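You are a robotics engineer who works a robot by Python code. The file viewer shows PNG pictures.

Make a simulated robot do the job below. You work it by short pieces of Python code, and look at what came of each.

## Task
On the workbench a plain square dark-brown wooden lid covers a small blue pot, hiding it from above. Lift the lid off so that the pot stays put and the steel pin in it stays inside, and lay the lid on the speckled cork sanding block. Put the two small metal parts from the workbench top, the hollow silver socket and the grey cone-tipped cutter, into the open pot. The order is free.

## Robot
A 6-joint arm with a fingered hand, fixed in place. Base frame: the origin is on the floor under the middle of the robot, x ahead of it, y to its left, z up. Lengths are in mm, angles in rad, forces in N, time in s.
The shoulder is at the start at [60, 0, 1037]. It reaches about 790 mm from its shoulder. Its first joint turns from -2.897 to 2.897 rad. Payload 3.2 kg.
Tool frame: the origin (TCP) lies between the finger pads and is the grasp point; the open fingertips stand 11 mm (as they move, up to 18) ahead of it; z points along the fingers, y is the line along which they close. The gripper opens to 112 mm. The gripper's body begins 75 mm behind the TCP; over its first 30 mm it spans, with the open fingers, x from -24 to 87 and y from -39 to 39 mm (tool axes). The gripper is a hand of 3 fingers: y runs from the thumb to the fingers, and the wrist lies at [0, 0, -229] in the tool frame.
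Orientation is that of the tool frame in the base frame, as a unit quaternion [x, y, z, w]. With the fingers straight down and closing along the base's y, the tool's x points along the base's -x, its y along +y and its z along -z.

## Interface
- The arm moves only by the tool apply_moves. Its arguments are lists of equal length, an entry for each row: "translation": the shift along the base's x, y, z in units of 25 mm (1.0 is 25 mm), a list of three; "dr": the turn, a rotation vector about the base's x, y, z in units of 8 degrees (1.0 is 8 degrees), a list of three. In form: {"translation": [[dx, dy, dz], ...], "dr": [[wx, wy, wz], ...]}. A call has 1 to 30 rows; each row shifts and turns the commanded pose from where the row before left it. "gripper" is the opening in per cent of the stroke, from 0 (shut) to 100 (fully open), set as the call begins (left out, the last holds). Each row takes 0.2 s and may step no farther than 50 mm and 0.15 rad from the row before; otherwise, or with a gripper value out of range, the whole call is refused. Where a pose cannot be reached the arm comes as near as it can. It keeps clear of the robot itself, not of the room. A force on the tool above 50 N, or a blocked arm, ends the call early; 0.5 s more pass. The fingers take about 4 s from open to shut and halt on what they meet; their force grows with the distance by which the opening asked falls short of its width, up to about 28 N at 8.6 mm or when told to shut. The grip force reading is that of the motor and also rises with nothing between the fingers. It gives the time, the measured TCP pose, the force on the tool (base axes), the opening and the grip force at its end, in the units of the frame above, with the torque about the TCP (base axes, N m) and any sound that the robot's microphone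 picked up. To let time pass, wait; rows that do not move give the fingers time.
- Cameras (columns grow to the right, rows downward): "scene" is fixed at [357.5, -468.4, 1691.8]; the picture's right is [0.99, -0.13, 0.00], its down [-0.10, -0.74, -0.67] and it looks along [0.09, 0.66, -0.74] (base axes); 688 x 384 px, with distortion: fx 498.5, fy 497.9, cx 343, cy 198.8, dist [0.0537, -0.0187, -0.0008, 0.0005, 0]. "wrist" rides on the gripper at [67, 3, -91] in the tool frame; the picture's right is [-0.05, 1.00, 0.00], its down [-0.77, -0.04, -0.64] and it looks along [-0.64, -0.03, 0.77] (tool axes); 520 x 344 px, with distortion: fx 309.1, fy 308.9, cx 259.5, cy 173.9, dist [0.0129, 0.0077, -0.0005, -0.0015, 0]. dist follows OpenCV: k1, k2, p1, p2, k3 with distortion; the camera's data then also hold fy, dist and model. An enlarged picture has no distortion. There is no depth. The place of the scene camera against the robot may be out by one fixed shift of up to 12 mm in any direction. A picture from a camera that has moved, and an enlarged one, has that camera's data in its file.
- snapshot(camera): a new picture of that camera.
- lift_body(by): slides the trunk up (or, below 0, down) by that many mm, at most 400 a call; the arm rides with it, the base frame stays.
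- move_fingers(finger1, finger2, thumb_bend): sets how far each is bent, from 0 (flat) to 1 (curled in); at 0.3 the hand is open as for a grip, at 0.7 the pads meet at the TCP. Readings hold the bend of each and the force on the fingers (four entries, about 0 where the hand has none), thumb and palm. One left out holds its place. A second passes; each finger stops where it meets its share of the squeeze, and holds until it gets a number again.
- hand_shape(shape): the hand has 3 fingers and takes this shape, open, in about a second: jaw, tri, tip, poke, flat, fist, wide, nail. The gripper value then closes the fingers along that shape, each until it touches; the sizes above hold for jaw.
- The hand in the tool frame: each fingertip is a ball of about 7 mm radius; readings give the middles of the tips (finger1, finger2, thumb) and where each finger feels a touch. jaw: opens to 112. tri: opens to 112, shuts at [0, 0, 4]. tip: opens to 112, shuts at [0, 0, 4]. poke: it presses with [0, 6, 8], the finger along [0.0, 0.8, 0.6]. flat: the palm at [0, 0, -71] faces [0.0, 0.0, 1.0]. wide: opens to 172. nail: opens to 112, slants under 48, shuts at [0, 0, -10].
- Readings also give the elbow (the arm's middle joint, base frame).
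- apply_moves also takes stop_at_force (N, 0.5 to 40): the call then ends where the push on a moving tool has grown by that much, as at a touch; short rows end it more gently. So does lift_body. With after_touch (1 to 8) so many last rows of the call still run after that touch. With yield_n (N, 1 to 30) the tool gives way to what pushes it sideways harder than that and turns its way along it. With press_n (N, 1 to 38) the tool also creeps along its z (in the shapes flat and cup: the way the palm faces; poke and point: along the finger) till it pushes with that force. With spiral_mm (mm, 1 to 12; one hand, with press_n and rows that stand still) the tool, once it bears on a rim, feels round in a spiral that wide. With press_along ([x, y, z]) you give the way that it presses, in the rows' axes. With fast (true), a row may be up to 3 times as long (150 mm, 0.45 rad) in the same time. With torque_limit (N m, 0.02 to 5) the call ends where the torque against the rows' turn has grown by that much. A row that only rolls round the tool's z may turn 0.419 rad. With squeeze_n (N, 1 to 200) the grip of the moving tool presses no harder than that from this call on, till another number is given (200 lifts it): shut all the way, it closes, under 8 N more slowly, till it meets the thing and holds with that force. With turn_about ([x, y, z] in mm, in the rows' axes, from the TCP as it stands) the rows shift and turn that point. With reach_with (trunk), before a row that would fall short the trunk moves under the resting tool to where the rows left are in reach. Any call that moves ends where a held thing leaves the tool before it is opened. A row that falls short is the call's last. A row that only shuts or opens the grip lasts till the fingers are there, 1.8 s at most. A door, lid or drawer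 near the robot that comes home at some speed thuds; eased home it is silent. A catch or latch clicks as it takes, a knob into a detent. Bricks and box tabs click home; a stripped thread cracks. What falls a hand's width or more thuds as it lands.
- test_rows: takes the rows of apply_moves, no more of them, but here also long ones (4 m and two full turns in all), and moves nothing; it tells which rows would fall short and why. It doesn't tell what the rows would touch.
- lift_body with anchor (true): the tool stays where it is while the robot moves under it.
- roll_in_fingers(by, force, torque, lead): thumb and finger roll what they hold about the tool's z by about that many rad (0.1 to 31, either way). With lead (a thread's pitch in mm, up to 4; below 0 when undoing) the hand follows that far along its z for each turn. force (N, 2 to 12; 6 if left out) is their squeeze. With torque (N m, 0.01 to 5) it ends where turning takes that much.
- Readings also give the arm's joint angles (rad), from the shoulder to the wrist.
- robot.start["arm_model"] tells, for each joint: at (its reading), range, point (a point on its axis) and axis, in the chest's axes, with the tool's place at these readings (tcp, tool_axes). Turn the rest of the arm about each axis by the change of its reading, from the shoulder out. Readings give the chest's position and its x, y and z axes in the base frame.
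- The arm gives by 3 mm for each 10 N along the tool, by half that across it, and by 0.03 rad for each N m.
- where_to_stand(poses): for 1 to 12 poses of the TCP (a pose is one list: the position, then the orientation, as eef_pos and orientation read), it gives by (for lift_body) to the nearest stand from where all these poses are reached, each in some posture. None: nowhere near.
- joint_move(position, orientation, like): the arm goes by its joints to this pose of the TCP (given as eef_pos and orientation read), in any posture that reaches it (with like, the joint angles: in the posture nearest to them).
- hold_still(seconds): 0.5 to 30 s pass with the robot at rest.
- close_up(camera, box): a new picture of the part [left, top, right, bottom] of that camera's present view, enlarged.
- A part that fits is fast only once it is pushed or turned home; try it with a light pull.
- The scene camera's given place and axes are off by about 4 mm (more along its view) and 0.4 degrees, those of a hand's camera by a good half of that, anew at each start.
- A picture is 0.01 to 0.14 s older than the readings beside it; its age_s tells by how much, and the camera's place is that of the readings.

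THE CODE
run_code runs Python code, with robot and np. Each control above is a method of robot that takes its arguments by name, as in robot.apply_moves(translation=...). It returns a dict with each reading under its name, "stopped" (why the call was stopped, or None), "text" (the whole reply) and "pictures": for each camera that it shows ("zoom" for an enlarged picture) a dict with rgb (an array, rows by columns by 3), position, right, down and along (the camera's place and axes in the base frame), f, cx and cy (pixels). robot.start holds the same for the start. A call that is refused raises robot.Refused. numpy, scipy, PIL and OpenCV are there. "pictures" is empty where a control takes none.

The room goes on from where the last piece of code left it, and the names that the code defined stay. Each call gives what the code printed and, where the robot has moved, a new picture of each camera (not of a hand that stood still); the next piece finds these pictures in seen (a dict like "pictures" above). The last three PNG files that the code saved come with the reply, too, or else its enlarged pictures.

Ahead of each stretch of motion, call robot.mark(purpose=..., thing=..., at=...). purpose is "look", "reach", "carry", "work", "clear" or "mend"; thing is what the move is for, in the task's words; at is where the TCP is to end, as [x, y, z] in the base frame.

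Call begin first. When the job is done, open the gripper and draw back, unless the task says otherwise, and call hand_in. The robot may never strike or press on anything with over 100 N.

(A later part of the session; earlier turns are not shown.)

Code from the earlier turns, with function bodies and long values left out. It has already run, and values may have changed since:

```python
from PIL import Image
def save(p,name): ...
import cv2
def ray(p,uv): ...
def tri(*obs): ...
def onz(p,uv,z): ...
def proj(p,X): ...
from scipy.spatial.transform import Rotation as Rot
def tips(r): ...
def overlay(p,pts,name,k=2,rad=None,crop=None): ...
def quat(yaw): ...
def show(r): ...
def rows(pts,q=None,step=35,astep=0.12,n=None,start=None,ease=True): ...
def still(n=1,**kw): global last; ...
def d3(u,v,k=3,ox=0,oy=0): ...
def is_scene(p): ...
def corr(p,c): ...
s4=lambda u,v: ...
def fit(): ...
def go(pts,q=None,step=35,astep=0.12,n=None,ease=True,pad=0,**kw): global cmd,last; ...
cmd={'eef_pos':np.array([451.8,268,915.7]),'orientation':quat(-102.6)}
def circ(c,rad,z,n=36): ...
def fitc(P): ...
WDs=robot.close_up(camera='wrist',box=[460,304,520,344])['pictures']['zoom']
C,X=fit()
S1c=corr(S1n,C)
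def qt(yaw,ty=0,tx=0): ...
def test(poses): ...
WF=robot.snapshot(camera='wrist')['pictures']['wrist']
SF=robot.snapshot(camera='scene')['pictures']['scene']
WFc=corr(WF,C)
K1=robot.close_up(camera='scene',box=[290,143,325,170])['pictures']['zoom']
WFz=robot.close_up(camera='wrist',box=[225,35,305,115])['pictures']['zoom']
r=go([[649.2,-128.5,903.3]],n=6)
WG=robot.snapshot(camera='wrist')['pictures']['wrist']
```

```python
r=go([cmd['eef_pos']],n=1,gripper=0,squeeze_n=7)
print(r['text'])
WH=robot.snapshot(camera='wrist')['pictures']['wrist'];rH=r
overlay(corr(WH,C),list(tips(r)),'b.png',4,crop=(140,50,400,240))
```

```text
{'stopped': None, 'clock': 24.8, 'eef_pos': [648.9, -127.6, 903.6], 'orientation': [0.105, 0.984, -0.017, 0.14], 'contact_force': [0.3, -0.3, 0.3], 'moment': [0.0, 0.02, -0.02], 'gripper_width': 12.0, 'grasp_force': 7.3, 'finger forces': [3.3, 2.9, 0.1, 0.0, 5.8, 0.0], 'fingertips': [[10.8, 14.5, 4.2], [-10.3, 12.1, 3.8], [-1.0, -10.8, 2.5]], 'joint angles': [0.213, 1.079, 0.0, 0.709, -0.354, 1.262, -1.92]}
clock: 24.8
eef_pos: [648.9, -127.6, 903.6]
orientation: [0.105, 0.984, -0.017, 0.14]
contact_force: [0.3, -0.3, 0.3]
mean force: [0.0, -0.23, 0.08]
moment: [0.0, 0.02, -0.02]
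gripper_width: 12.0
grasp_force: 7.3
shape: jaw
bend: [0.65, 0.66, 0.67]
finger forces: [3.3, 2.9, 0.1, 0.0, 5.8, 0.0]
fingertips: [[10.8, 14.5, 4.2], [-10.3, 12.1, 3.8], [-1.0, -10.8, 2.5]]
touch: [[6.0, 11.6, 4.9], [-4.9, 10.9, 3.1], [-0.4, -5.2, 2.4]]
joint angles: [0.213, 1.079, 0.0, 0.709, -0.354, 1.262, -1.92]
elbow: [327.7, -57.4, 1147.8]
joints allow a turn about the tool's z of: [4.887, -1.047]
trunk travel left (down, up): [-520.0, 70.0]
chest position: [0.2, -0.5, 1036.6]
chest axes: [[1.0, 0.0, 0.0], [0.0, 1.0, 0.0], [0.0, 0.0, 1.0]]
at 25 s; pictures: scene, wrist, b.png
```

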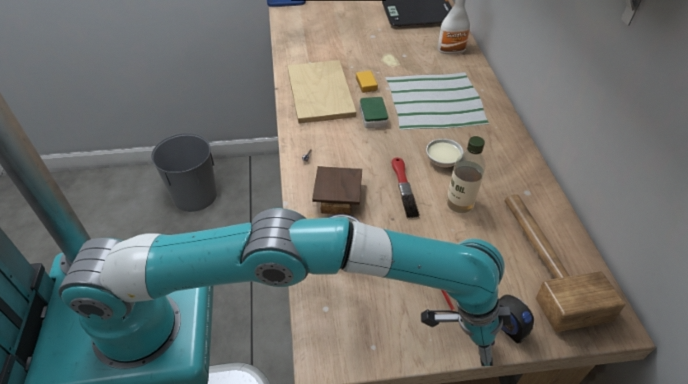

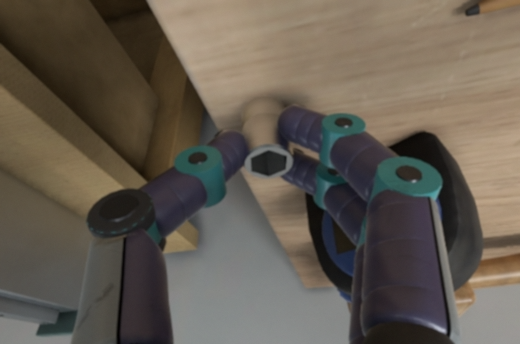

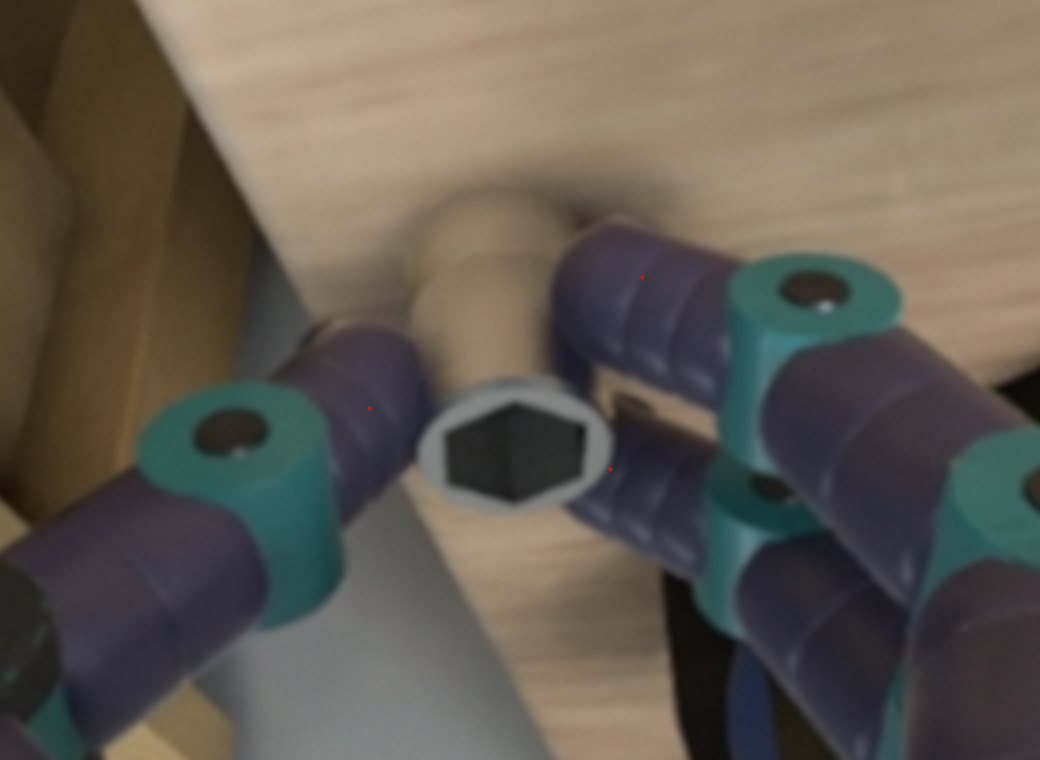

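```python
def toolpt(p,r,uv,x):
    o,d=ray(corr(p,C),uv);R=Rot.from_quat(r['orientation']).inv();o=R.apply(o-np.array(r['eef_pos']));d=R.apply(d);return o+d*(x-o[0])/d[0]
fD=toolpt(WH,rH,(343.5,122.5),19);fP=toolpt(WH,rH,(408,174),20);tD=toolpt(WH,rH,(198,158),8.5);tP=toolpt(WH,rH,(121,207),11)
print(fD,fP,tD,tP)
def handmodel(op=3):
    S=[]
    for x,tip,D,P,sg,rad in ((10.5,[0,14,4.2],fD,fP,1,7.3),(-10.5,[0,13,4],fD,fP,1,7.3),(-.5,[0,-11.5,3],tD,tP,-1,7.8)):
        ch=[np.array([x,a[1]+sg*op,a[2]]) for a in (tip,D,P)]
        for i in range(2):
            for t in np.linspace(0,1,6): S.append(np.r_[ch[i]*(1-t)+ch[i+1]*t,rad+(i+t)*.8])
    return np.array(S)
POT=np.array([440.6,130.3]);PIN=np.array([440.8,115.6])
def clear(P,rad):
    rr=np.linalg.norm(P[:,:2]-POT,axis=1)
    dw=np.hypot(np.maximum(np.maximum(39.5-rr,rr-44.5),0),np.maximum(P[:,2]-926,0))-rad
    rp=np.linalg.norm(P[:,:2]-PIN,axis=1)
    dp=np.hypot(np.maximum(rp-12,0),np.maximum(P[:,2]-924,0))-rad
    return min(dw.min(),dp.min())
HM=handmodel()
out=[]
for sx,sy in [(441,143),(448,142),(453,140),(457,139),(460,137),(429,140),(424,139)]:
    best=[]
    for yaw in range(-120,61,15):
        R=Rot.from_quat(qt(yaw,16));P=R.apply(HM[:,:3]-[0,3,3.5])
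        for z in np.arange(940,900,-1.):
            if clear(P+[sx,sy,z],HM[:,3])<2: break
        best.append((z+1,yaw))
    print(sx,sy,sorted(best)[:6])
```

```text
[ 19.   25.  -13.4] [ 20.   34.1 -38.8] [  8.5 -19.5 -13.9] [ 11.  -35.  -37.3]
441 143 [(np.float64(922.0), 60), (np.float64(928.0), -90), (np.float64(930.0), -105), (np.float64(930.0), -75), (np.float64(930.0), 45), (np.float64(931.0), -120)]
448 142 [(np.float64(913.0), 60), (np.float64(920.0), 45), (np.float64(930.0), -120), (np.float64(930.0), 30), (np.float64(932.0), -105), (np.float64(933.0), -90)]
453 140 [(np.float64(914.0), 45), (np.float64(922.0), 60), (np.float64(924.0), 30), (np.float64(931.0), 15), (np.float64(933.0), 0), (np.float64(934.0), -45)]
457 139 [(np.float64(925.0), 45), (np.float64(929.0), 30), (np.float64(931.0), 15), (np.float64(932.0), 0), (np.float64(932.0), 60), (np.float64(934.0), -30)]
460 137 [(np.float64(929.0), 30), (np.float64(932.0), 15), (np.float64(933.0), -15), (np.float64(933.0), 0), (np.float64(933.0), 45), (np.float64(934.0), -30)]
429 140 [(np.float64(925.0), -60), (np.float64(929.0), -75), (np.float64(929.0), -45), (np.float64(931.0), -90), (np.float64(932.0), -105), (np.float64(932.0), -30)]
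424 139 [(np.float64(930.0), -45), (np.float64(932.0), -60), (np.float64(934.0), -75), (np.float64(935.0), -120), (np.float64(935.0), -105), (np.float64(935.0), -90)]
at 25 s; pictures: none, as the robot has not moved
```

```python
best=[]
for sx in range(445,457):
  for sy in range(136,146):
    for yaw in (40,45,50,55):
        R=Rot.from_quat(qt(yaw,16));P=R.apply(HM[:,:3]-[0,3,3.5])
        best.append((round(clear(P+[sx,sy,910],HM[:,3]),1),sx,sy,yaw))
print(sorted(best)[::-1][:8])
qS=qt(50,16);off=Rot.from_quat(qS).apply([0,3,3.5]);print(off)
tS=np.array([451,140.5,910])-off
t=test([([640,-120,985],qt(-5,16)),([tS[0],tS[1],990],qS),(tS,qS)]);print(t)
if t.startswith('every'):
    robot.mark(purpose='carry',thing='hollow silver socket',at=tS.tolist())
    a=rows([[646,-126,930]],None,n=2,start=cmd,ease=False)
    a['translation']=[(np.array(a['translation'][0])*k).tolist() for k in (.6,1.4)]
    b=rows([[635,-110,990],[tS[0],tS[1],995],[tS[0],tS[1],962]],qS,step=32,start={'eef_pos':[646,-126,930],'orientation':cmd['orientation']})
    r=last=robot.apply_moves(translation=a['translation']+b['translation'],dr=a['dr']+b['dr']);show(r)
    cmd={'eef_pos':np.array([tS[0],tS[1],962]),'orientation':qS}
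    WI=robot.snapshot(camera='wrist')['pictures']['wrist'];rI=r
    overlay(corr(WI,C),circ(POT,42.3,926)+circ(PIN,12,923.7,18),'a.png',3)
    H5=robot.close_up(camera='scene',box=[305,190,385,268])['pictures']['zoom']
    overlay(corr(H5,C),list(tips(r))+circ(POT,42.3,926),'b.png',2)
```

```text
[(np.float64(2.7), 446, 138, 55), (np.float64(2.7), 446, 137, 55), (np.float64(2.4), 448, 138, 50), (np.float64(2.4), 447, 138, 55), (np.float64(2.3), 447, 138, 50), (np.float64(2.3), 446, 136, 55), (np.float64(2.2), 447, 139, 55), (np.float64(2.1), 449, 138, 45)]
[-1.7  2.7 -3.4]
every row is in reach
fingertips at the last pose, as now bent (base frame): [[435.0, 140.0, 907.0], [448.0, 155.0, 913.0], [460.0, 132.0, 911.0]]
{'stopped': None, 'clock': 28.6, 'eef_pos': [451.1, 138.8, 963.0], 'orientation': [-0.419, 0.897, 0.058, 0.127], 'contact_force': [0.1, 0.1, 0.5], 'moment': [0.01, -0.01, -0.01], 'gripper_width': 11.9, 'grasp_force': 7.9, 'finger forces': [2.9, 2.8, 0.1, 0.0, 5.2, 0.1], 'fingertips': [[10.4, 12.7, 3.4], [-10.3, 12.1, 3.8], [-1.0, -10.8, 2.5]], 'joint angles': [-0.253, 0.332, 0.0, 1.85, 0.01, 0.864, -2.578]}
at 29 s; pictures: scene, wrist, a.png, b.png
```

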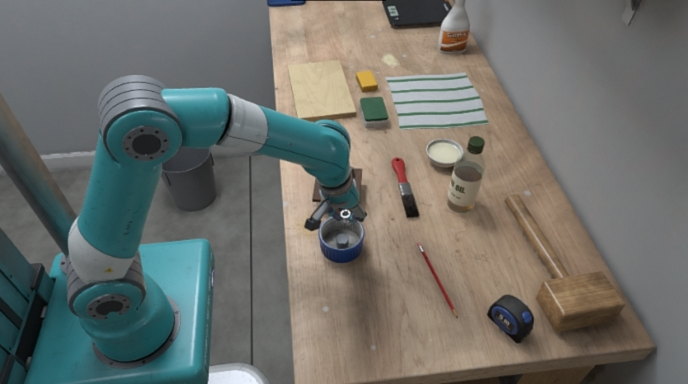

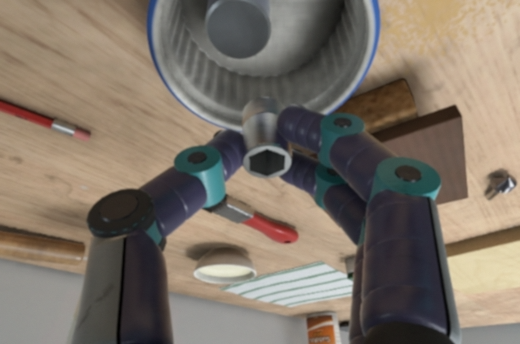

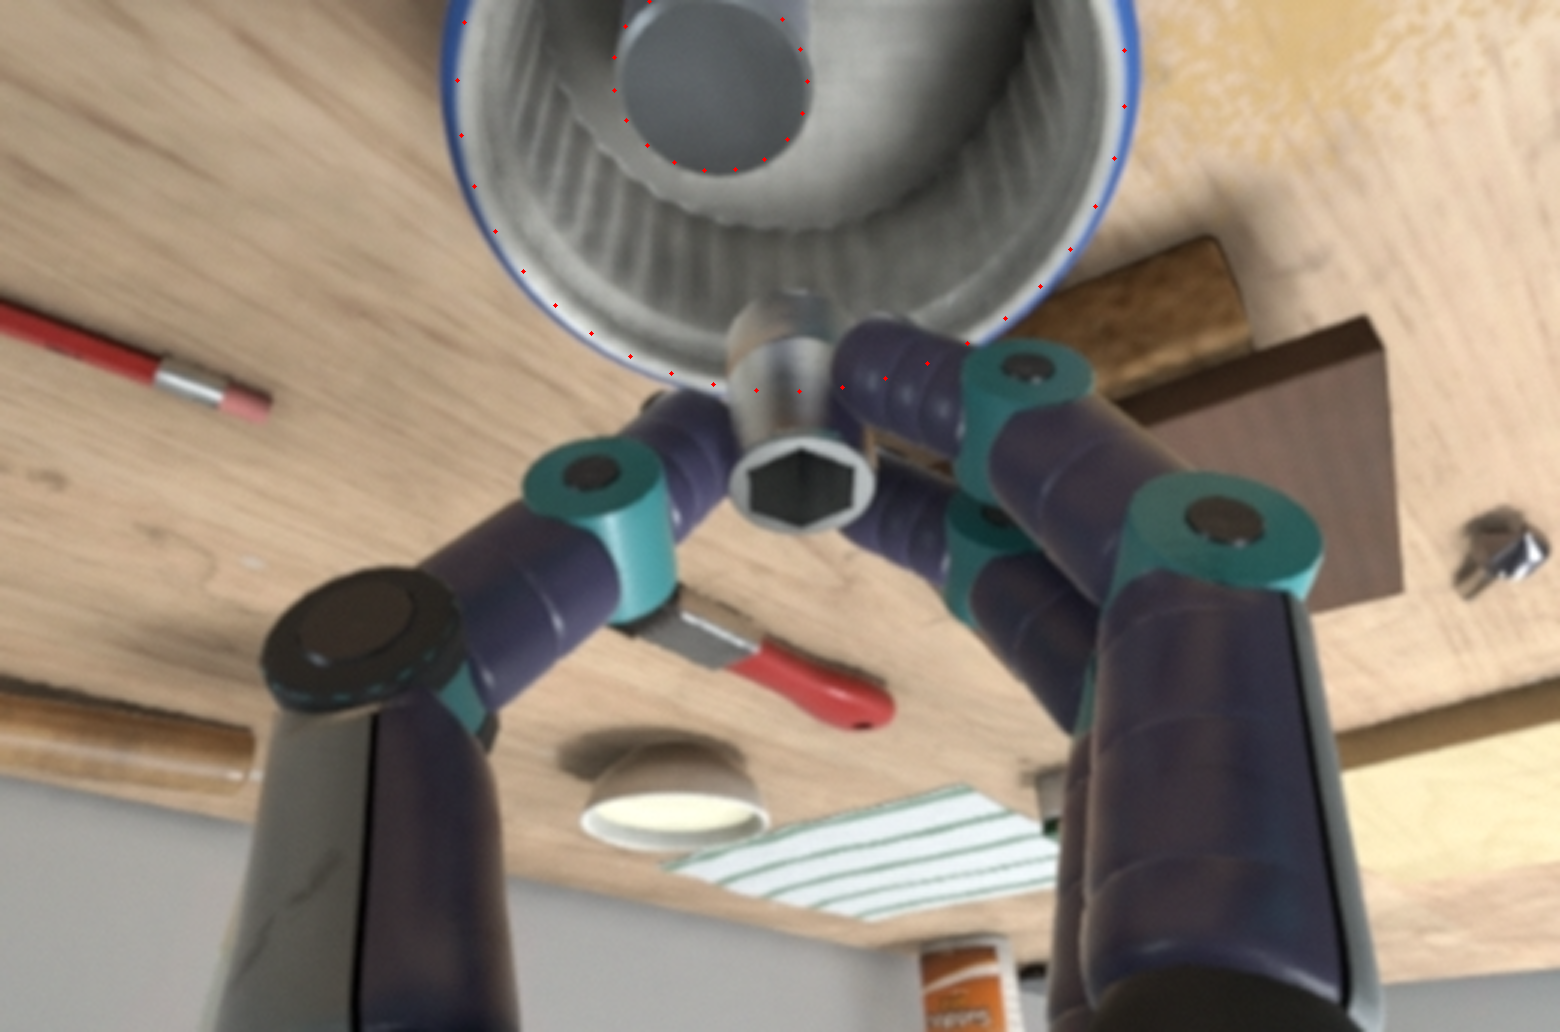

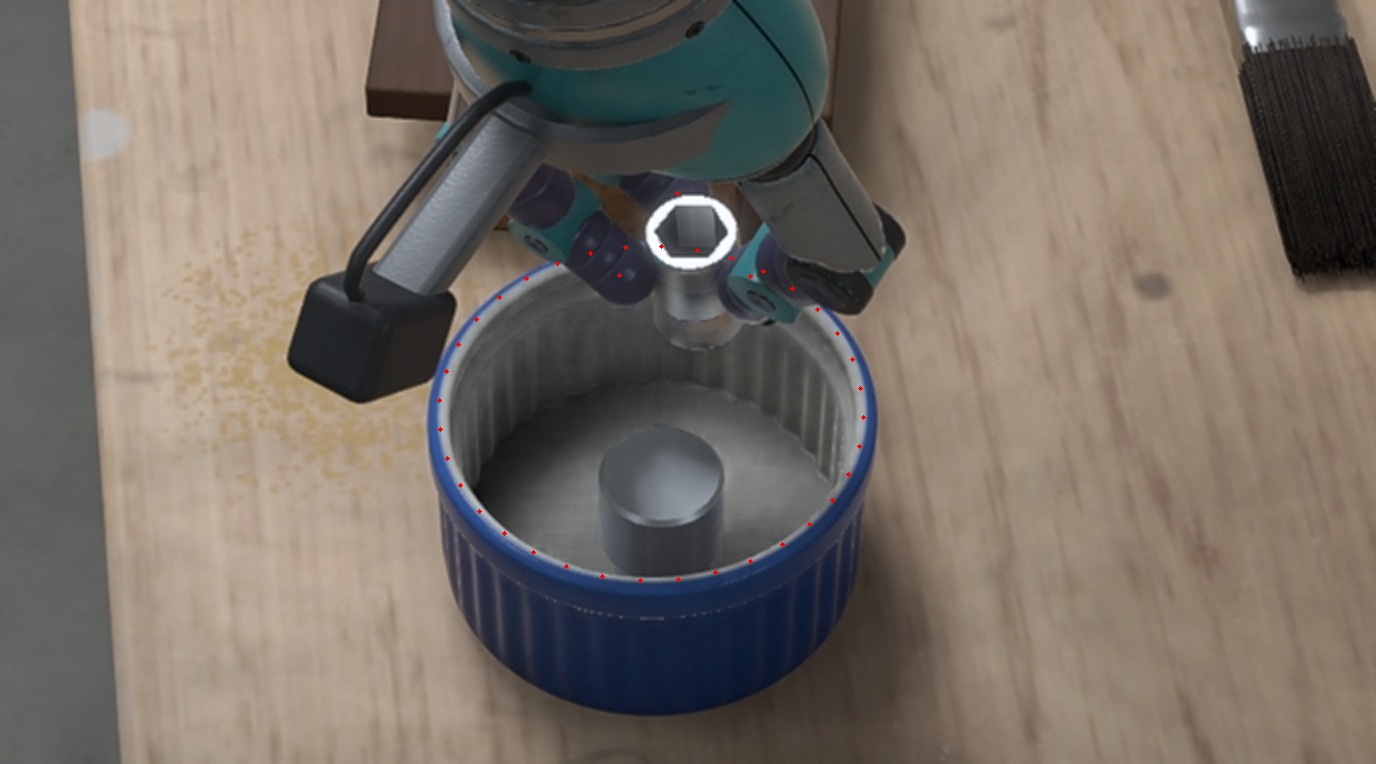

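```python
WIk=robot.close_up(camera='wrist',box=[470,160,520,205])['pictures']['zoom']
for z in (884,887,890): print(z,fitc([onz(corr(WI,C),d3(u,v),z) for u,v in [(560,80),(610,150),(700,212),(800,230),(900,203),(985,130),(1030,20)]]))
r=go([[451.6,137,935]],n=4)
r=go([[451.6,137,910]],n=8,ease=False,stop_at_force=2)
WJ=robot.snapshot(camera='wrist')['pictures']['wrist']
overlay(corr(WJ,C),circ(POT,42.3,926)+circ(PIN,12,923.7,18),'a.png',3)
H5=robot.close_up(camera='scene',box=[305,200,385,268])['pictures']['zoom']
overlay(corr(H5,C),list(tips(r))+circ(POT,42.3,926),'b.png',2)
```

```text
884 (array([442.3, 132.9]), 38.7)
887 (array([441.3, 131.7]), 38.0)
890 (array([440.3, 130.5]), 37.2)
{'stopped': None, 'clock': 29.7, 'eef_pos': [449.8, 137.2, 934.1], 'orientation': [-0.42, 0.897, 0.057, 0.126], 'contact_force': [0.0, 0.1, -1.2], 'moment': [0.0, -0.02, -0.01], 'gripper_width': 11.9, 'grasp_force': 7.3, 'finger forces': [3.1, 2.8, 0.0, 0.0, 5.3, 0.1], 'fingertips': [[10.4, 12.7, 3.4], [-10.3, 12.1, 3.8], [-1.0, -10.8, 2.5]], 'joint angles': [-0.251, 0.375, 0.0, 1.909, 0.075, 0.749, -2.588]}
{'stopped': "stopped in row 8: the force on the tool changed by as much as was asked; the commanded pose now lies on the row's line, as far along as the tool got", 'clock': 32.2, 'eef_pos': [449.7, 136.0, 910.8], 'orientation': [-0.42, 0.897, 0.058, 0.127], 'contact_force': [0.0, -0.3, -0.4], 'moment': [0.03, -0.01, 0.0], 'gripper_width': 12.0, 'grasp_force': 7.4, 'finger forces': [3.8, 2.8, 0.1, 0.0, 5.7, 0.0], 'fingertips': [[10.4, 12.7, 3.4], [-10.3, 12.1, 3.8], [-1.0, -10.8, 2.5]], 'joint angles': [-0.248, 0.421, 0.0, 1.937, 0.129, 0.665, -2.604]}
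clock: 32.2
eef_pos: [449.7, 136.0, 910.8]
orientation: [-0.42, 0.897, 0.058, 0.127]
contact_force: [0.0, -0.3, -0.4]
moment: [0.03, -0.01, 0.0]
gripper_width: 12.0
grasp_force: 7.4
shape: jaw
bend: [0.66, 0.66, 0.67]
finger forces: [3.8, 2.8, 0.1, 0.0, 5.7, 0.0]
fingertips: [[10.4, 12.7, 3.4], [-10.3, 12.1, 3.8], [-1.0, -10.8, 2.5]]
touch: [[5.3, 10.3, 4.1], [-5.5, 10.2, 2.9], [-0.4, -6.1, 2.7]]
joint angles: [-0.248, 0.421, 0.0, 1.937, 0.129, 0.665, -2.604]
elbow: [210.3, 36.7, 1293.4]
joints allow a turn about the tool's z of: [5.585, -0.349]
trunk travel left (down, up): [-520.0, 70.0]
chest position: [0.2, -0.4, 1036.6]
chest axes: [[1.0, 0.0, 0.0], [0.0, 1.0, -0.0001], [0.0, 0.0001, 1.0]]
stopped in row 8: the force on the tool changed by as much as was asked; the commanded pose now lies on the row's line, as far along as the tool got
at 32 s; pictures: scene, wrist, a.png, b.png
```

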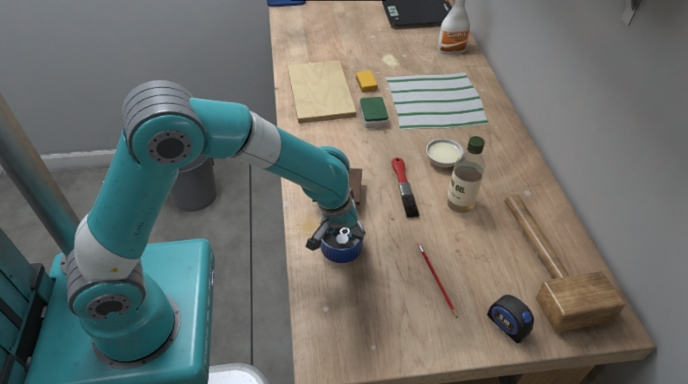

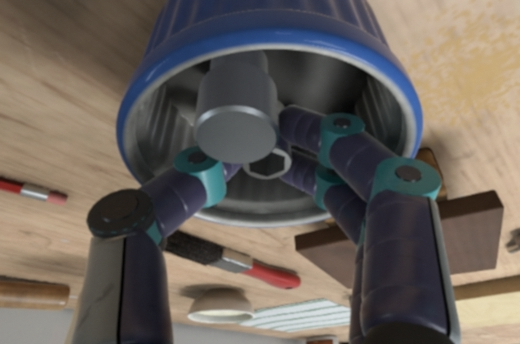

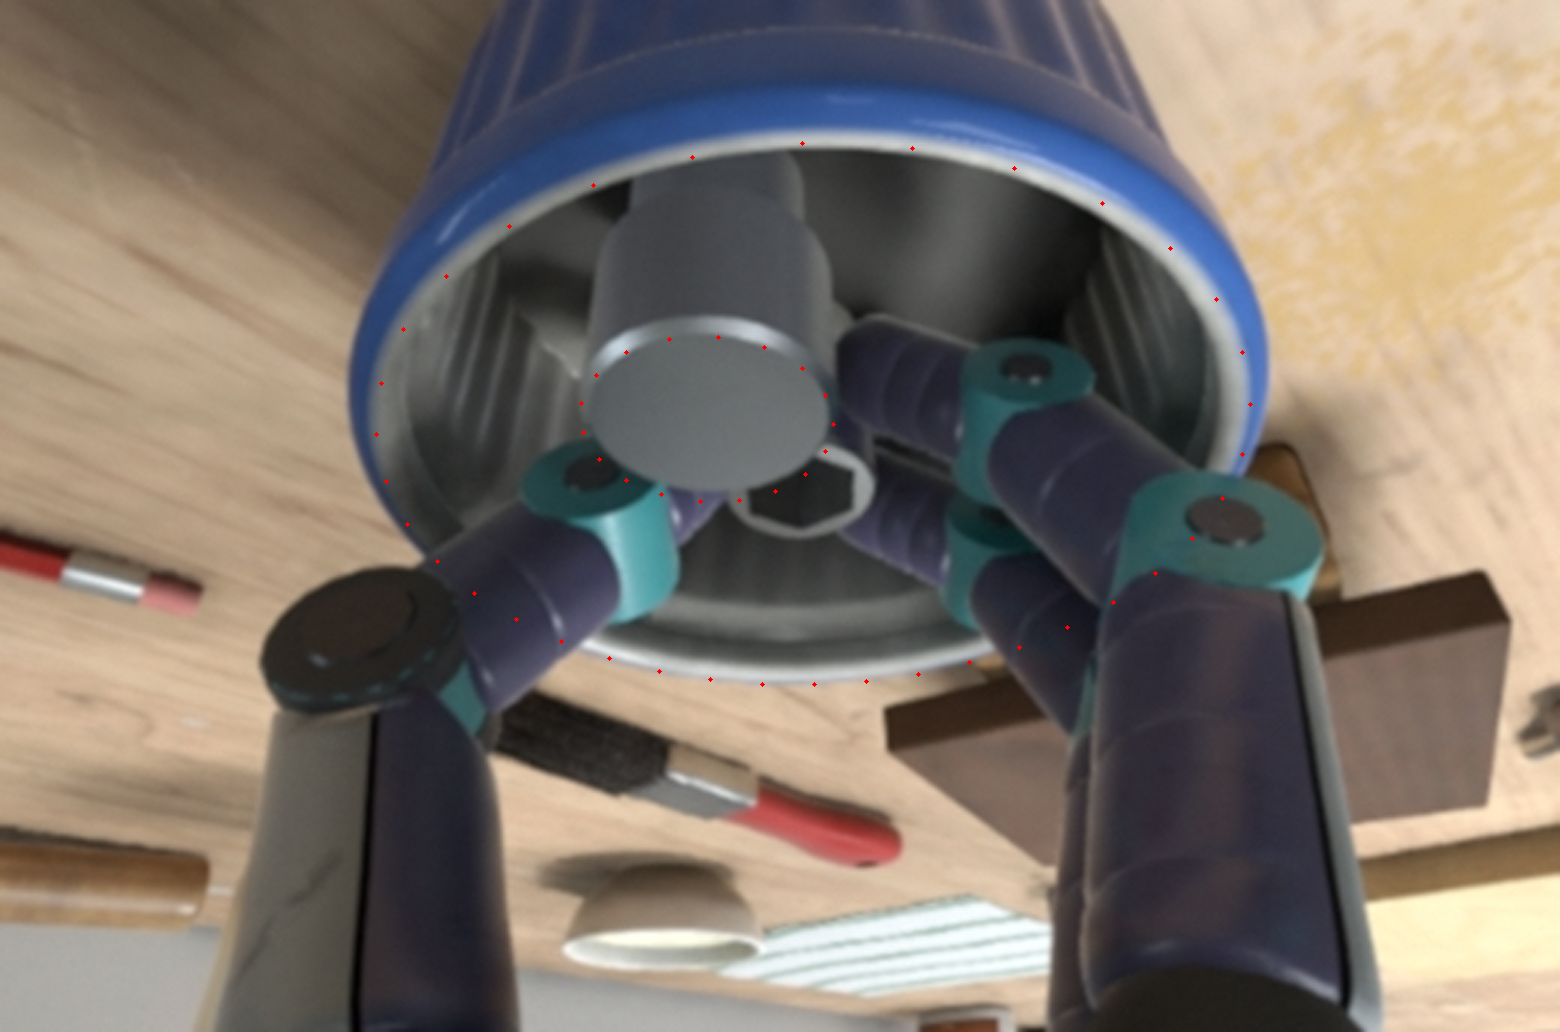

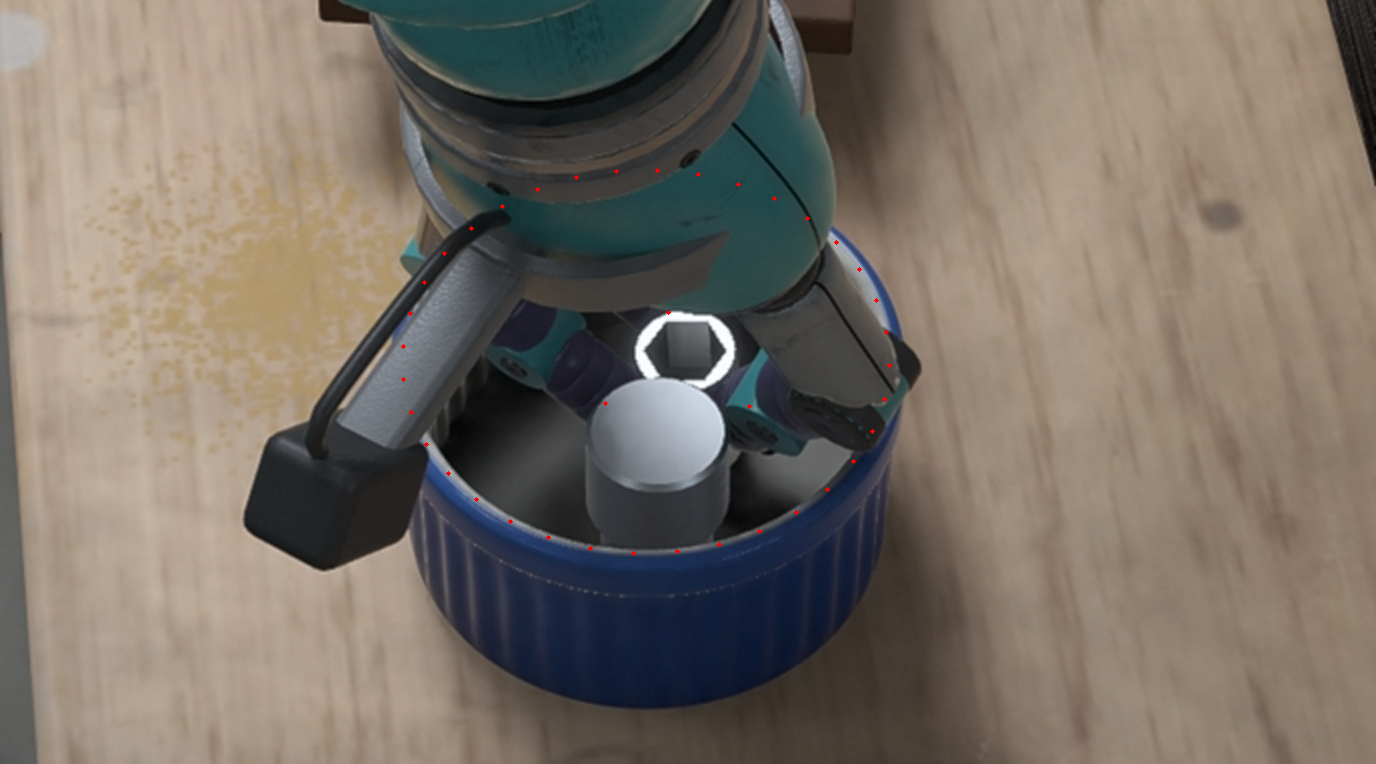

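```python
cmd={'eef_pos':np.array([451.6,137,911.5]),'orientation':qS}
robot.mark(purpose='clear',thing='hollow silver socket',at=[451.6,137,970])
r=go([cmd['eef_pos']],n=1,pad=1,gripper=16.5)
print(r['text'])
WJ=robot.snapshot(camera='wrist')['pictures']['wrist']
overlay(WJ,[],'a.png',4,crop=(110,20,430,250))
```

```text
{'stopped': None, 'clock': 33.6, 'eef_pos': [449.8, 135.8, 910.6], 'orientation': [-0.42, 0.897, 0.058, 0.127], 'contact_force': [0.0, -1.2, -0.2], 'moment': [-0.01, 0.04, -0.01], 'gripper_width': 15.7, 'grasp_force': 0.2, 'finger forces': [0.2, 0.9, 0.0, 0.1, 0.2, 0.1], 'fingertips': [[10.3, 13.4, 4.3], [-9.5, 15.2, 3.9], [-0.3, -14.2, 3.7]], 'joint angles': [-0.248, 0.421, 0.0, 1.939, 0.129, 0.663, -2.606]}
clock: 33.6
eef_pos: [449.8, 135.8, 910.6]
orientation: [-0.42, 0.897, 0.058, 0.127]
contact_force: [0.0, -1.2, -0.2]
mean force: [0.21, -0.22, 0.33]
moment: [-0.01, 0.04, -0.01]
gripper_width: 15.7
grasp_force: 0.2
shape: jaw
bend: [0.65, 0.64, 0.66]
finger forces: [0.2, 0.9, 0.0, 0.1, 0.2, 0.1]
fingertips: [[10.3, 13.4, 4.3], [-9.5, 15.2, 3.9], [-0.3, -14.2, 3.7]]
touch: [-, [-14.1, 37.2, -11.0], -]
joint angles: [-0.248, 0.421, 0.0, 1.939, 0.129, 0.663, -2.606]
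elbow: [210.3, 36.7, 1293.4]
joints allow a turn about the tool's z of: [5.585, -0.349]
trunk travel left (down, up): [-520.0, 70.0]
chest position: [0.2, -0.5, 1036.6]
chest axes: [[1.0, -0.0001, 0.0], [0.0001, 1.0, 0.0], [0.0, 0.0, 1.0]]
at 34 s; pictures: scene, wrist, a.png
```

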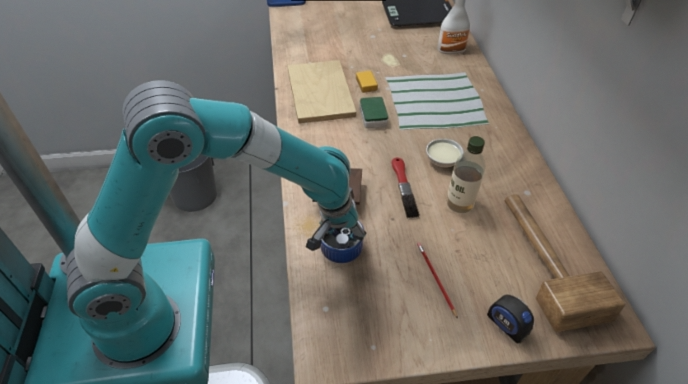

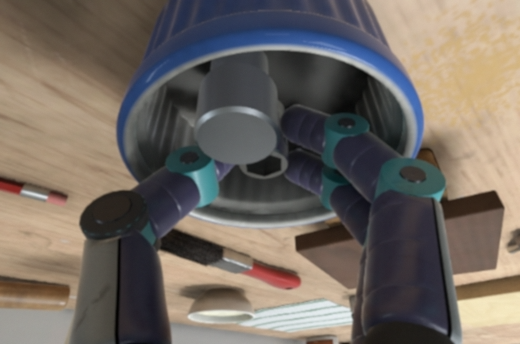

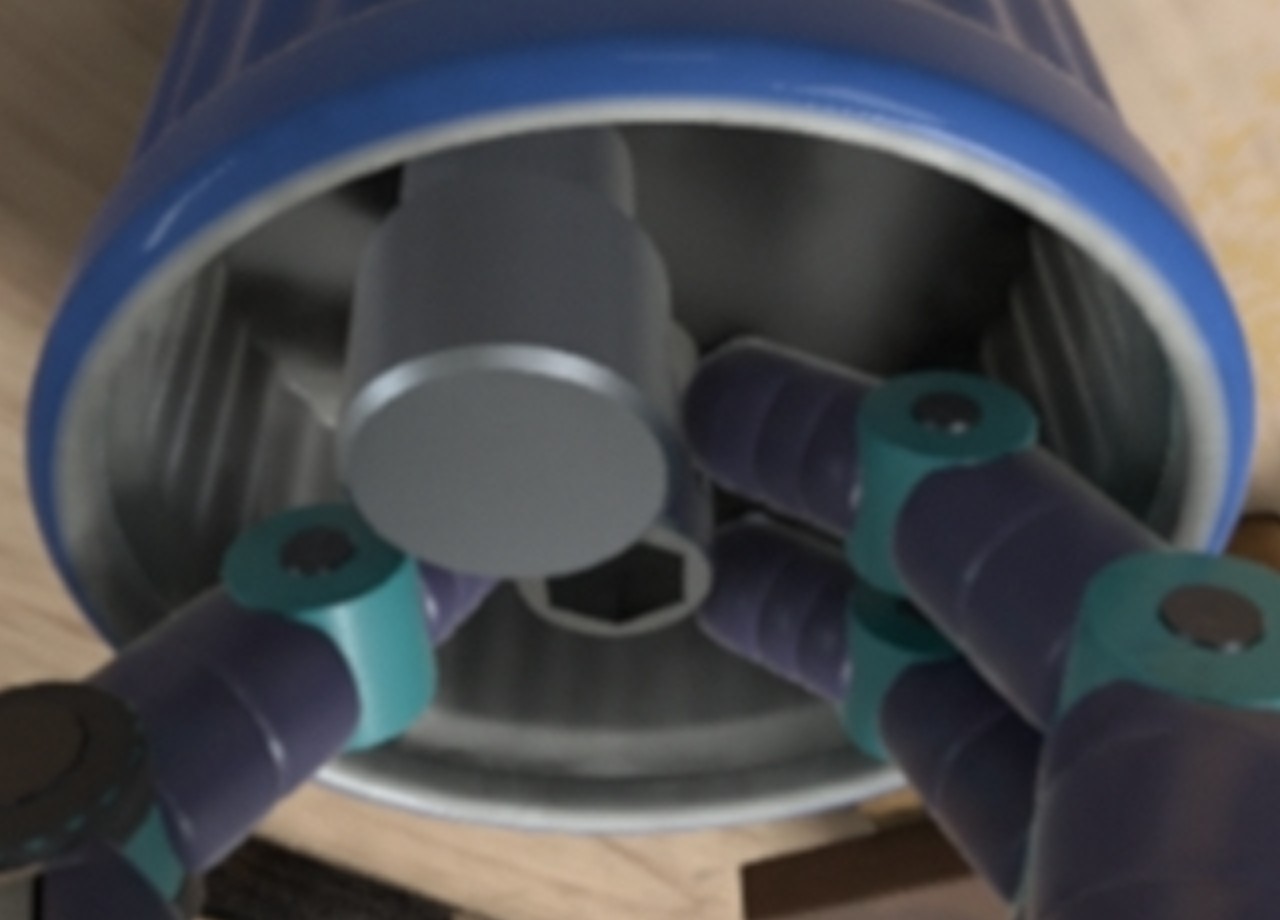

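```python
r=go([[451.8,136.2,968]],n=7)
WK=robot.snapshot(camera='wrist')['pictures']['wrist'];rK=r
overlay(corr(WK,C),circ(POT,42.3,926)+circ(PIN,12,923.7,18)+circ([448.5,138.5],9,913.5,18),'a.png',3)
H6=robot.close_up(camera='scene',box=[315,215,370,268])['pictures']['zoom']
overlay(corr(H6,C),circ(POT,42.3,926)+circ(PIN,12,923.7,18)+circ([448.5,138.5],9,913.5,18),'b.png',2)
K2=robot.close_up(camera='scene',box=[290,143,325,170])['pictures']['zoom']
WKk=robot.close_up(camera='wrist',box=[470,160,520,205])['pictures']['zoom']
Image.fromarray(np.vstack([K2['rgb'],cv2.copyMakeBorder(WKk['rgb'],0,0,0,168,0)])).save('c.png')
ctip=onz(corr(K1,C),d3(581,502,2),889.5);cend=onz(corr(K1,C),d3(790,205,2),882.5)
print(ctip,cend,np.linalg.norm(cend-ctip),np.degrees(np.arctan2(*(cend-ctip)[1::-1])))
```

```text
{'stopped': None, 'clock': 35.4, 'eef_pos': [450.2, 135.1, 968.7], 'orientation': [-0.42, 0.897, 0.058, 0.127], 'contact_force': [-0.6, -0.1, 0.8], 'moment': [-0.01, 0.03, 0.0], 'gripper_width': 18.0, 'grasp_force': 0.1, 'finger forces': [0.0, 0.0, 0.0, 0.1, 0.0, 0.0], 'fingertips': [[10.0, 15.8, 4.5], [-10.1, 16.1, 5.4], [0.2, -16.7, 3.6]], 'joint angles': [-0.246, 0.318, 0.0, 1.85, 0.003, 0.883, -2.585]}
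[383.6 377.5 889.5] [403.9 418.9 882.5] 46.61918688244686 63.77837602124774
at 35 s; pictures: scene, wrist, a.png, b.png, c.png
```

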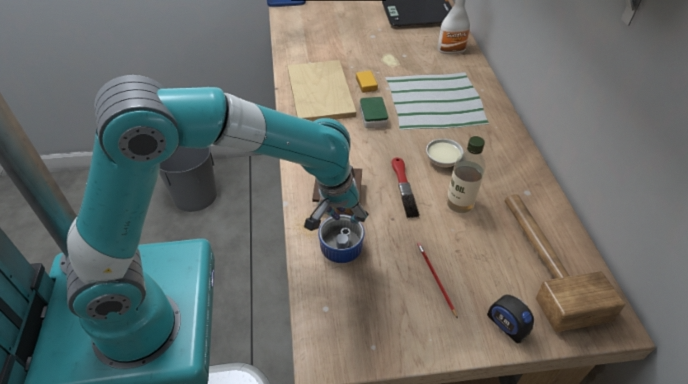

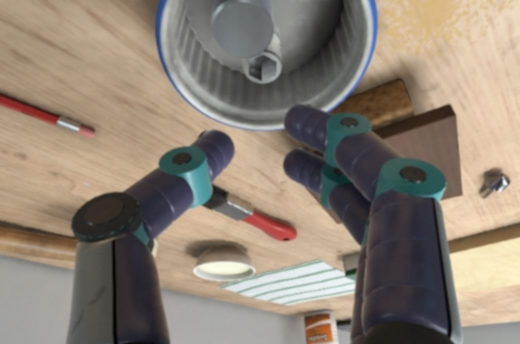

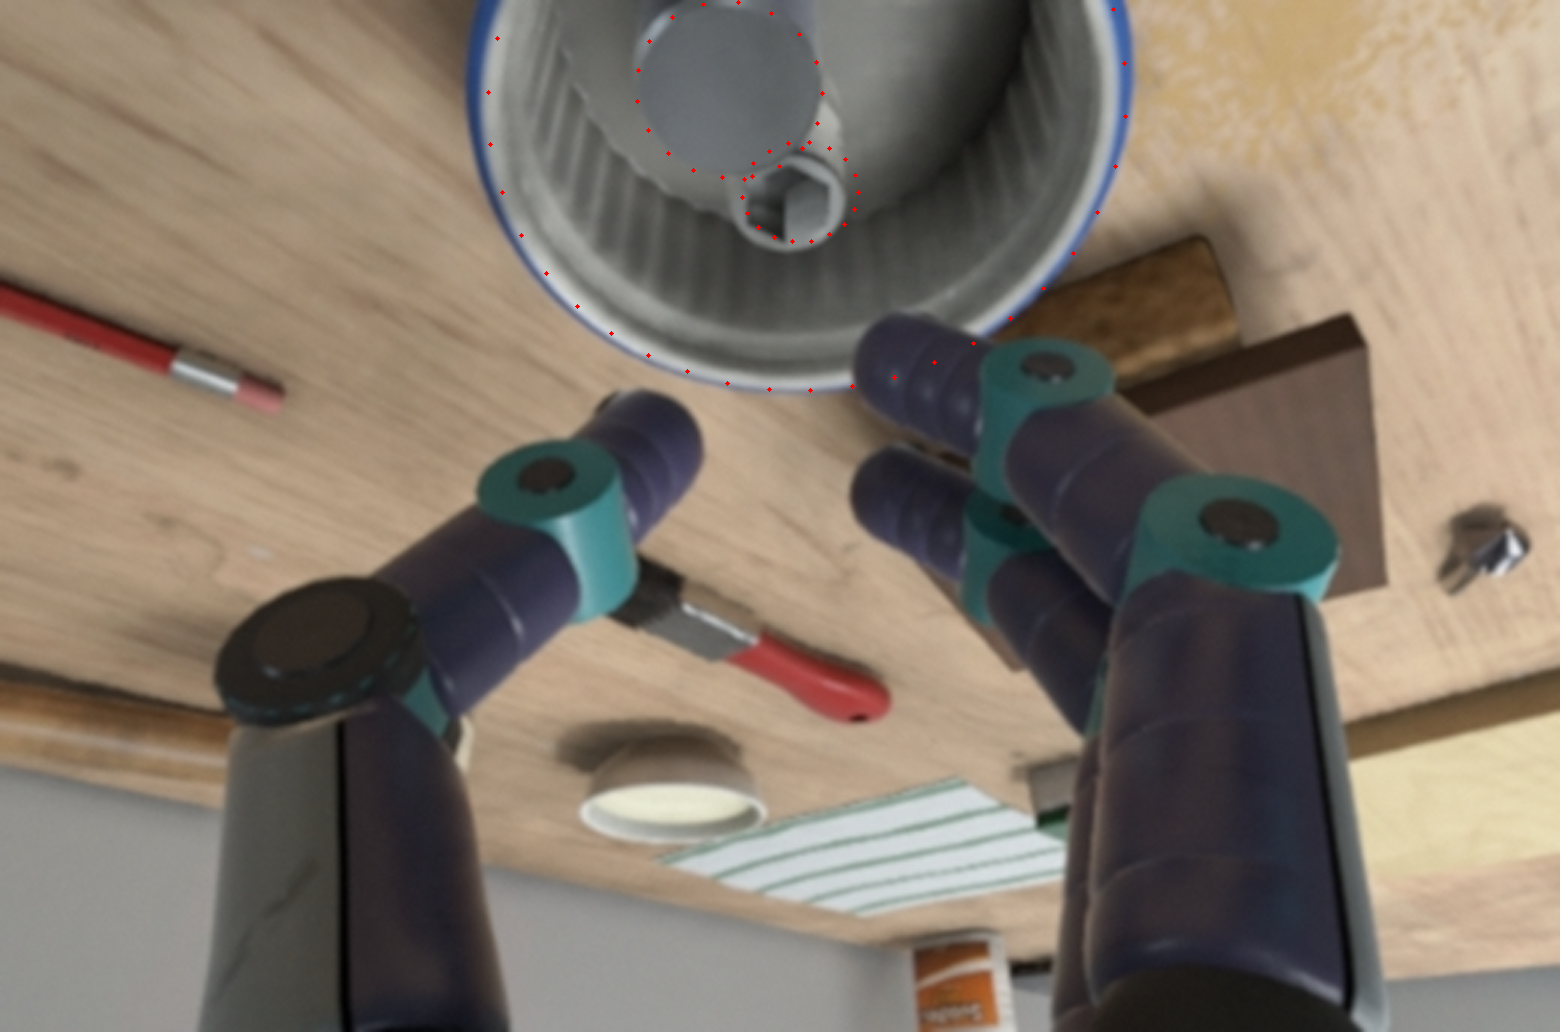

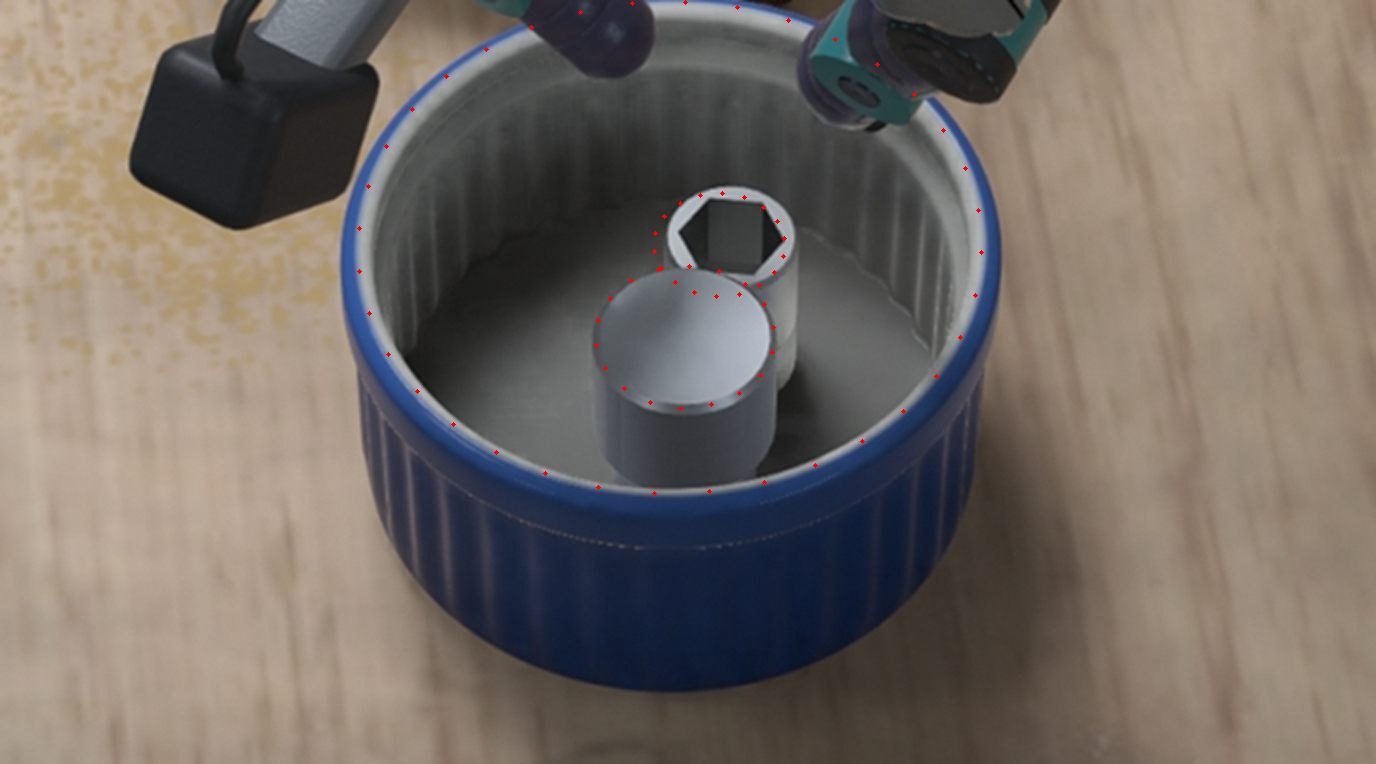

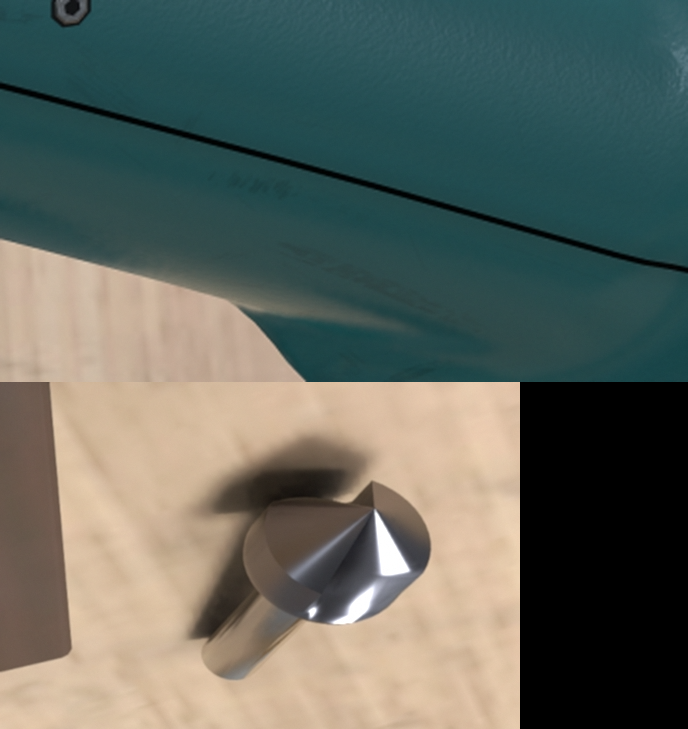

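```python
print(onz(corr(WKk,C),(373,508-382),889.5))
SOC=np.array([450,139.5])
def clear2(P,rad):
    rs=np.linalg.norm(P[:,:2]-SOC,axis=1)
    ds=np.hypot(np.maximum(rs-9,0),np.maximum(P[:,2]-914,0))-rad
    return min(clear(P,rad),ds.min())
HM=handmodel(2.5)
ss=np.array([0,8,16,24,33,40,44,47.5]);rs_=np.array([3,3,3,3,8,8,4,.5])
res=[]
for sg in (1,-1):   # 1: tip toward tool +x
  for yaw in (range(10,71,10) if sg==1 else range(-170,-89,10)):
    for ty in (0,-15*sg,-30*sg):
      for tx in (-15,0,15):
        R=Rot.from_quat(qt(yaw,ty,tx));P=R.apply(HM[:,:3]-[0,3,3.5])
        Kp=R.apply(np.c_[sg*(ss-36.5),0*ss,2-(ss-36.5)*.15])
        for hx in range(418,442,2):
          for hy in range(126,158,2):
            k2=Kp[:,:2]+[hx,hy]
            m=min((37.5-np.linalg.norm(k2-POT,axis=1)-rs_).min(),(np.linalg.norm(k2-PIN,axis=1)-12-rs_).min(),(np.linalg.norm(k2-SOC,axis=1)-9-rs_).min())
            if m<2.5: continue
            for z in np.arange(938,900,-1.):
                if clear2(P+[hx,hy,z],HM[:,3])<1.5: break
            res.append((float(z+1),-round(float(m),1),sg,yaw,ty,tx,hx,hy))
res.sort()
for sg in (1,-1):
    for ty in (0,15,30):
        print([a for a in res if a[2]==sg and abs(a[4])==ty][:3]);print('   ',[a for a in res if a[2]==sg and abs(a[4])==ty and a[5]==0][:2])
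print(test([([388,387,960],quat(64)),([388,387,893],quat(64)),([388,387,970],quat(64)),([426,140,970],qt(45,-15)),([426,140,930],qt(45,-15))]))
```

```text
[385.1 374.6 889.5]
[(934.0, -3.2, 1, 50, 0, 0, 424, 132), (935.0, -4.4, 1, 50, 0, 0, 422, 132), (935.0, -3.7, 1, 50, 0, 0, 422, 130)]
    [(934.0, -3.2, 1, 50, 0, 0, 424, 132), (935.0, -4.4, 1, 50, 0, 0, 422, 132)]
[(932.0, -2.6, 1, 10, -15, 15, 424, 148), (933.0, -6.2, 1, 50, -15, 0, 420, 132), (933.0, -5.3, 1, 50, -15, 0, 420, 134)]
    [(933.0, -6.2, 1, 50, -15, 0, 420, 132), (933.0, -5.3, 1, 50, -15, 0, 420, 134)]
[(934.0, -6.4, 1, 50, -30, 0, 420, 132), (934.0, -5.9, 1, 50, -30, 0, 422, 134), (934.0, -5.8, 1, 50, -30, 0, 424, 136)]
    [(934.0, -6.4, 1, 50, -30, 0, 420, 132), (934.0, -5.9, 1, 50, -30, 0, 422, 134)]
[(933.0, -2.7, -1, -160, 0, -15, 422, 144), (934.0, -5.0, -1, -130, 0, 0, 420, 130), (934.0, -4.4, -1, -130, 0, 0, 422, 132)]
    [(934.0, -5.0, -1, -130, 0, 0, 420, 130), (934.0, -4.4, -1, -130, 0, 0, 422, 132)]
[(933.0, -2.9, -1, -130, 15, 0, 424, 136), (933.0, -2.5, -1, -130, 15, 0, 426, 136), (934.0, -3.9, -1, -120, 15, 0, 422, 132)]
    [(933.0, -2.9, -1, -130, 15, 0, 424, 136), (933.0, -2.5, -1, -130, 15, 0, 426, 136)]
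[(929.0, -2.6, -1, -120, 30, 0, 428, 136), (931.0, -2.6, -1, -120, 30, 0, 428, 138), (932.0, -3.9, -1, -130, 30, 0, 428, 138)]
    [(929.0, -2.6, -1, -120, 30, 0, 428, 136), (931.0, -2.6, -1, -120, 30, 0, 428, 138)]
every row is in reach
fingertips at the last pose, as now bent (base frame): [[405.0, 143.0, 927.0], [419.0, 157.0, 922.0], [436.0, 127.0, 927.0]]
at 35 s; pictures: scene, wrist
```

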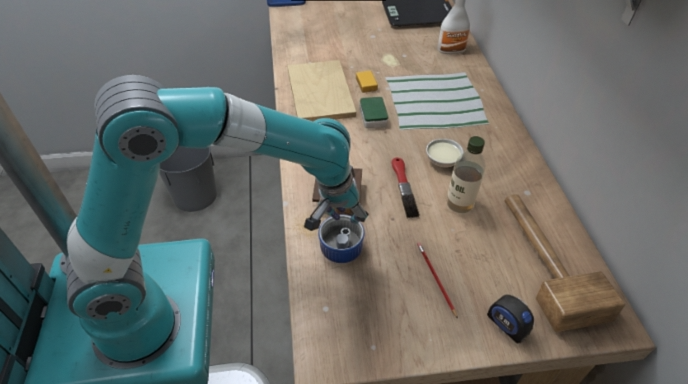

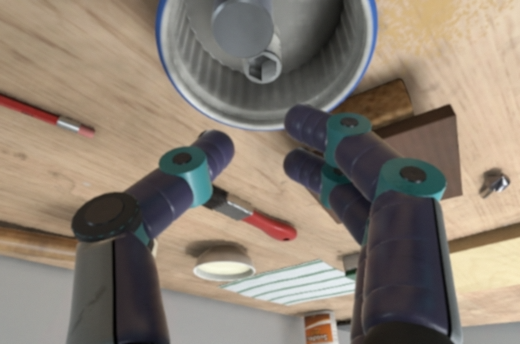

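```python
robot.mark(purpose='reach',thing='grey cone-tipped cutter',at=[390,387,893])
r=go([[390.5,387,975],[390.5,387,928]],quat(64),step=30,gripper=27)
WL=robot.snapshot(camera='wrist')['pictures']['wrist'];rL=r
overlay(corr(WL,C),[ctip,cend]+list(tips(r)),'a.png',4,crop=(140,20,400,230))
WLz=robot.close_up(camera='wrist',box=[210,55,320,165])['pictures']['zoom']
overlay(corr(WLz,C),[ctip,cend],'b.png',2)
```

```text
{'stopped': None, 'clock': 38.3, 'eef_pos': [388.5, 387.7, 928.3], 'orientation': [-0.529, 0.849, 0.001, 0.001], 'contact_force': [-1.0, -0.2, -0.5], 'moment': [0.03, -0.02, -0.02], 'gripper_width': 29.8, 'grasp_force': 0.1, 'finger forces': [0.2, 0.1, 0.0, 0.0, 0.0, 0.0], 'fingertips': [[10.2, 22.1, 5.1], [-10.5, 21.8, 4.8], [0.2, -24.0, 3.6]], 'joint angles': [-0.866, 0.869, 0.0, 1.002, -0.436, 1.508, -2.26]}
at 38 s; pictures: scene, wrist, a.png, b.png
```

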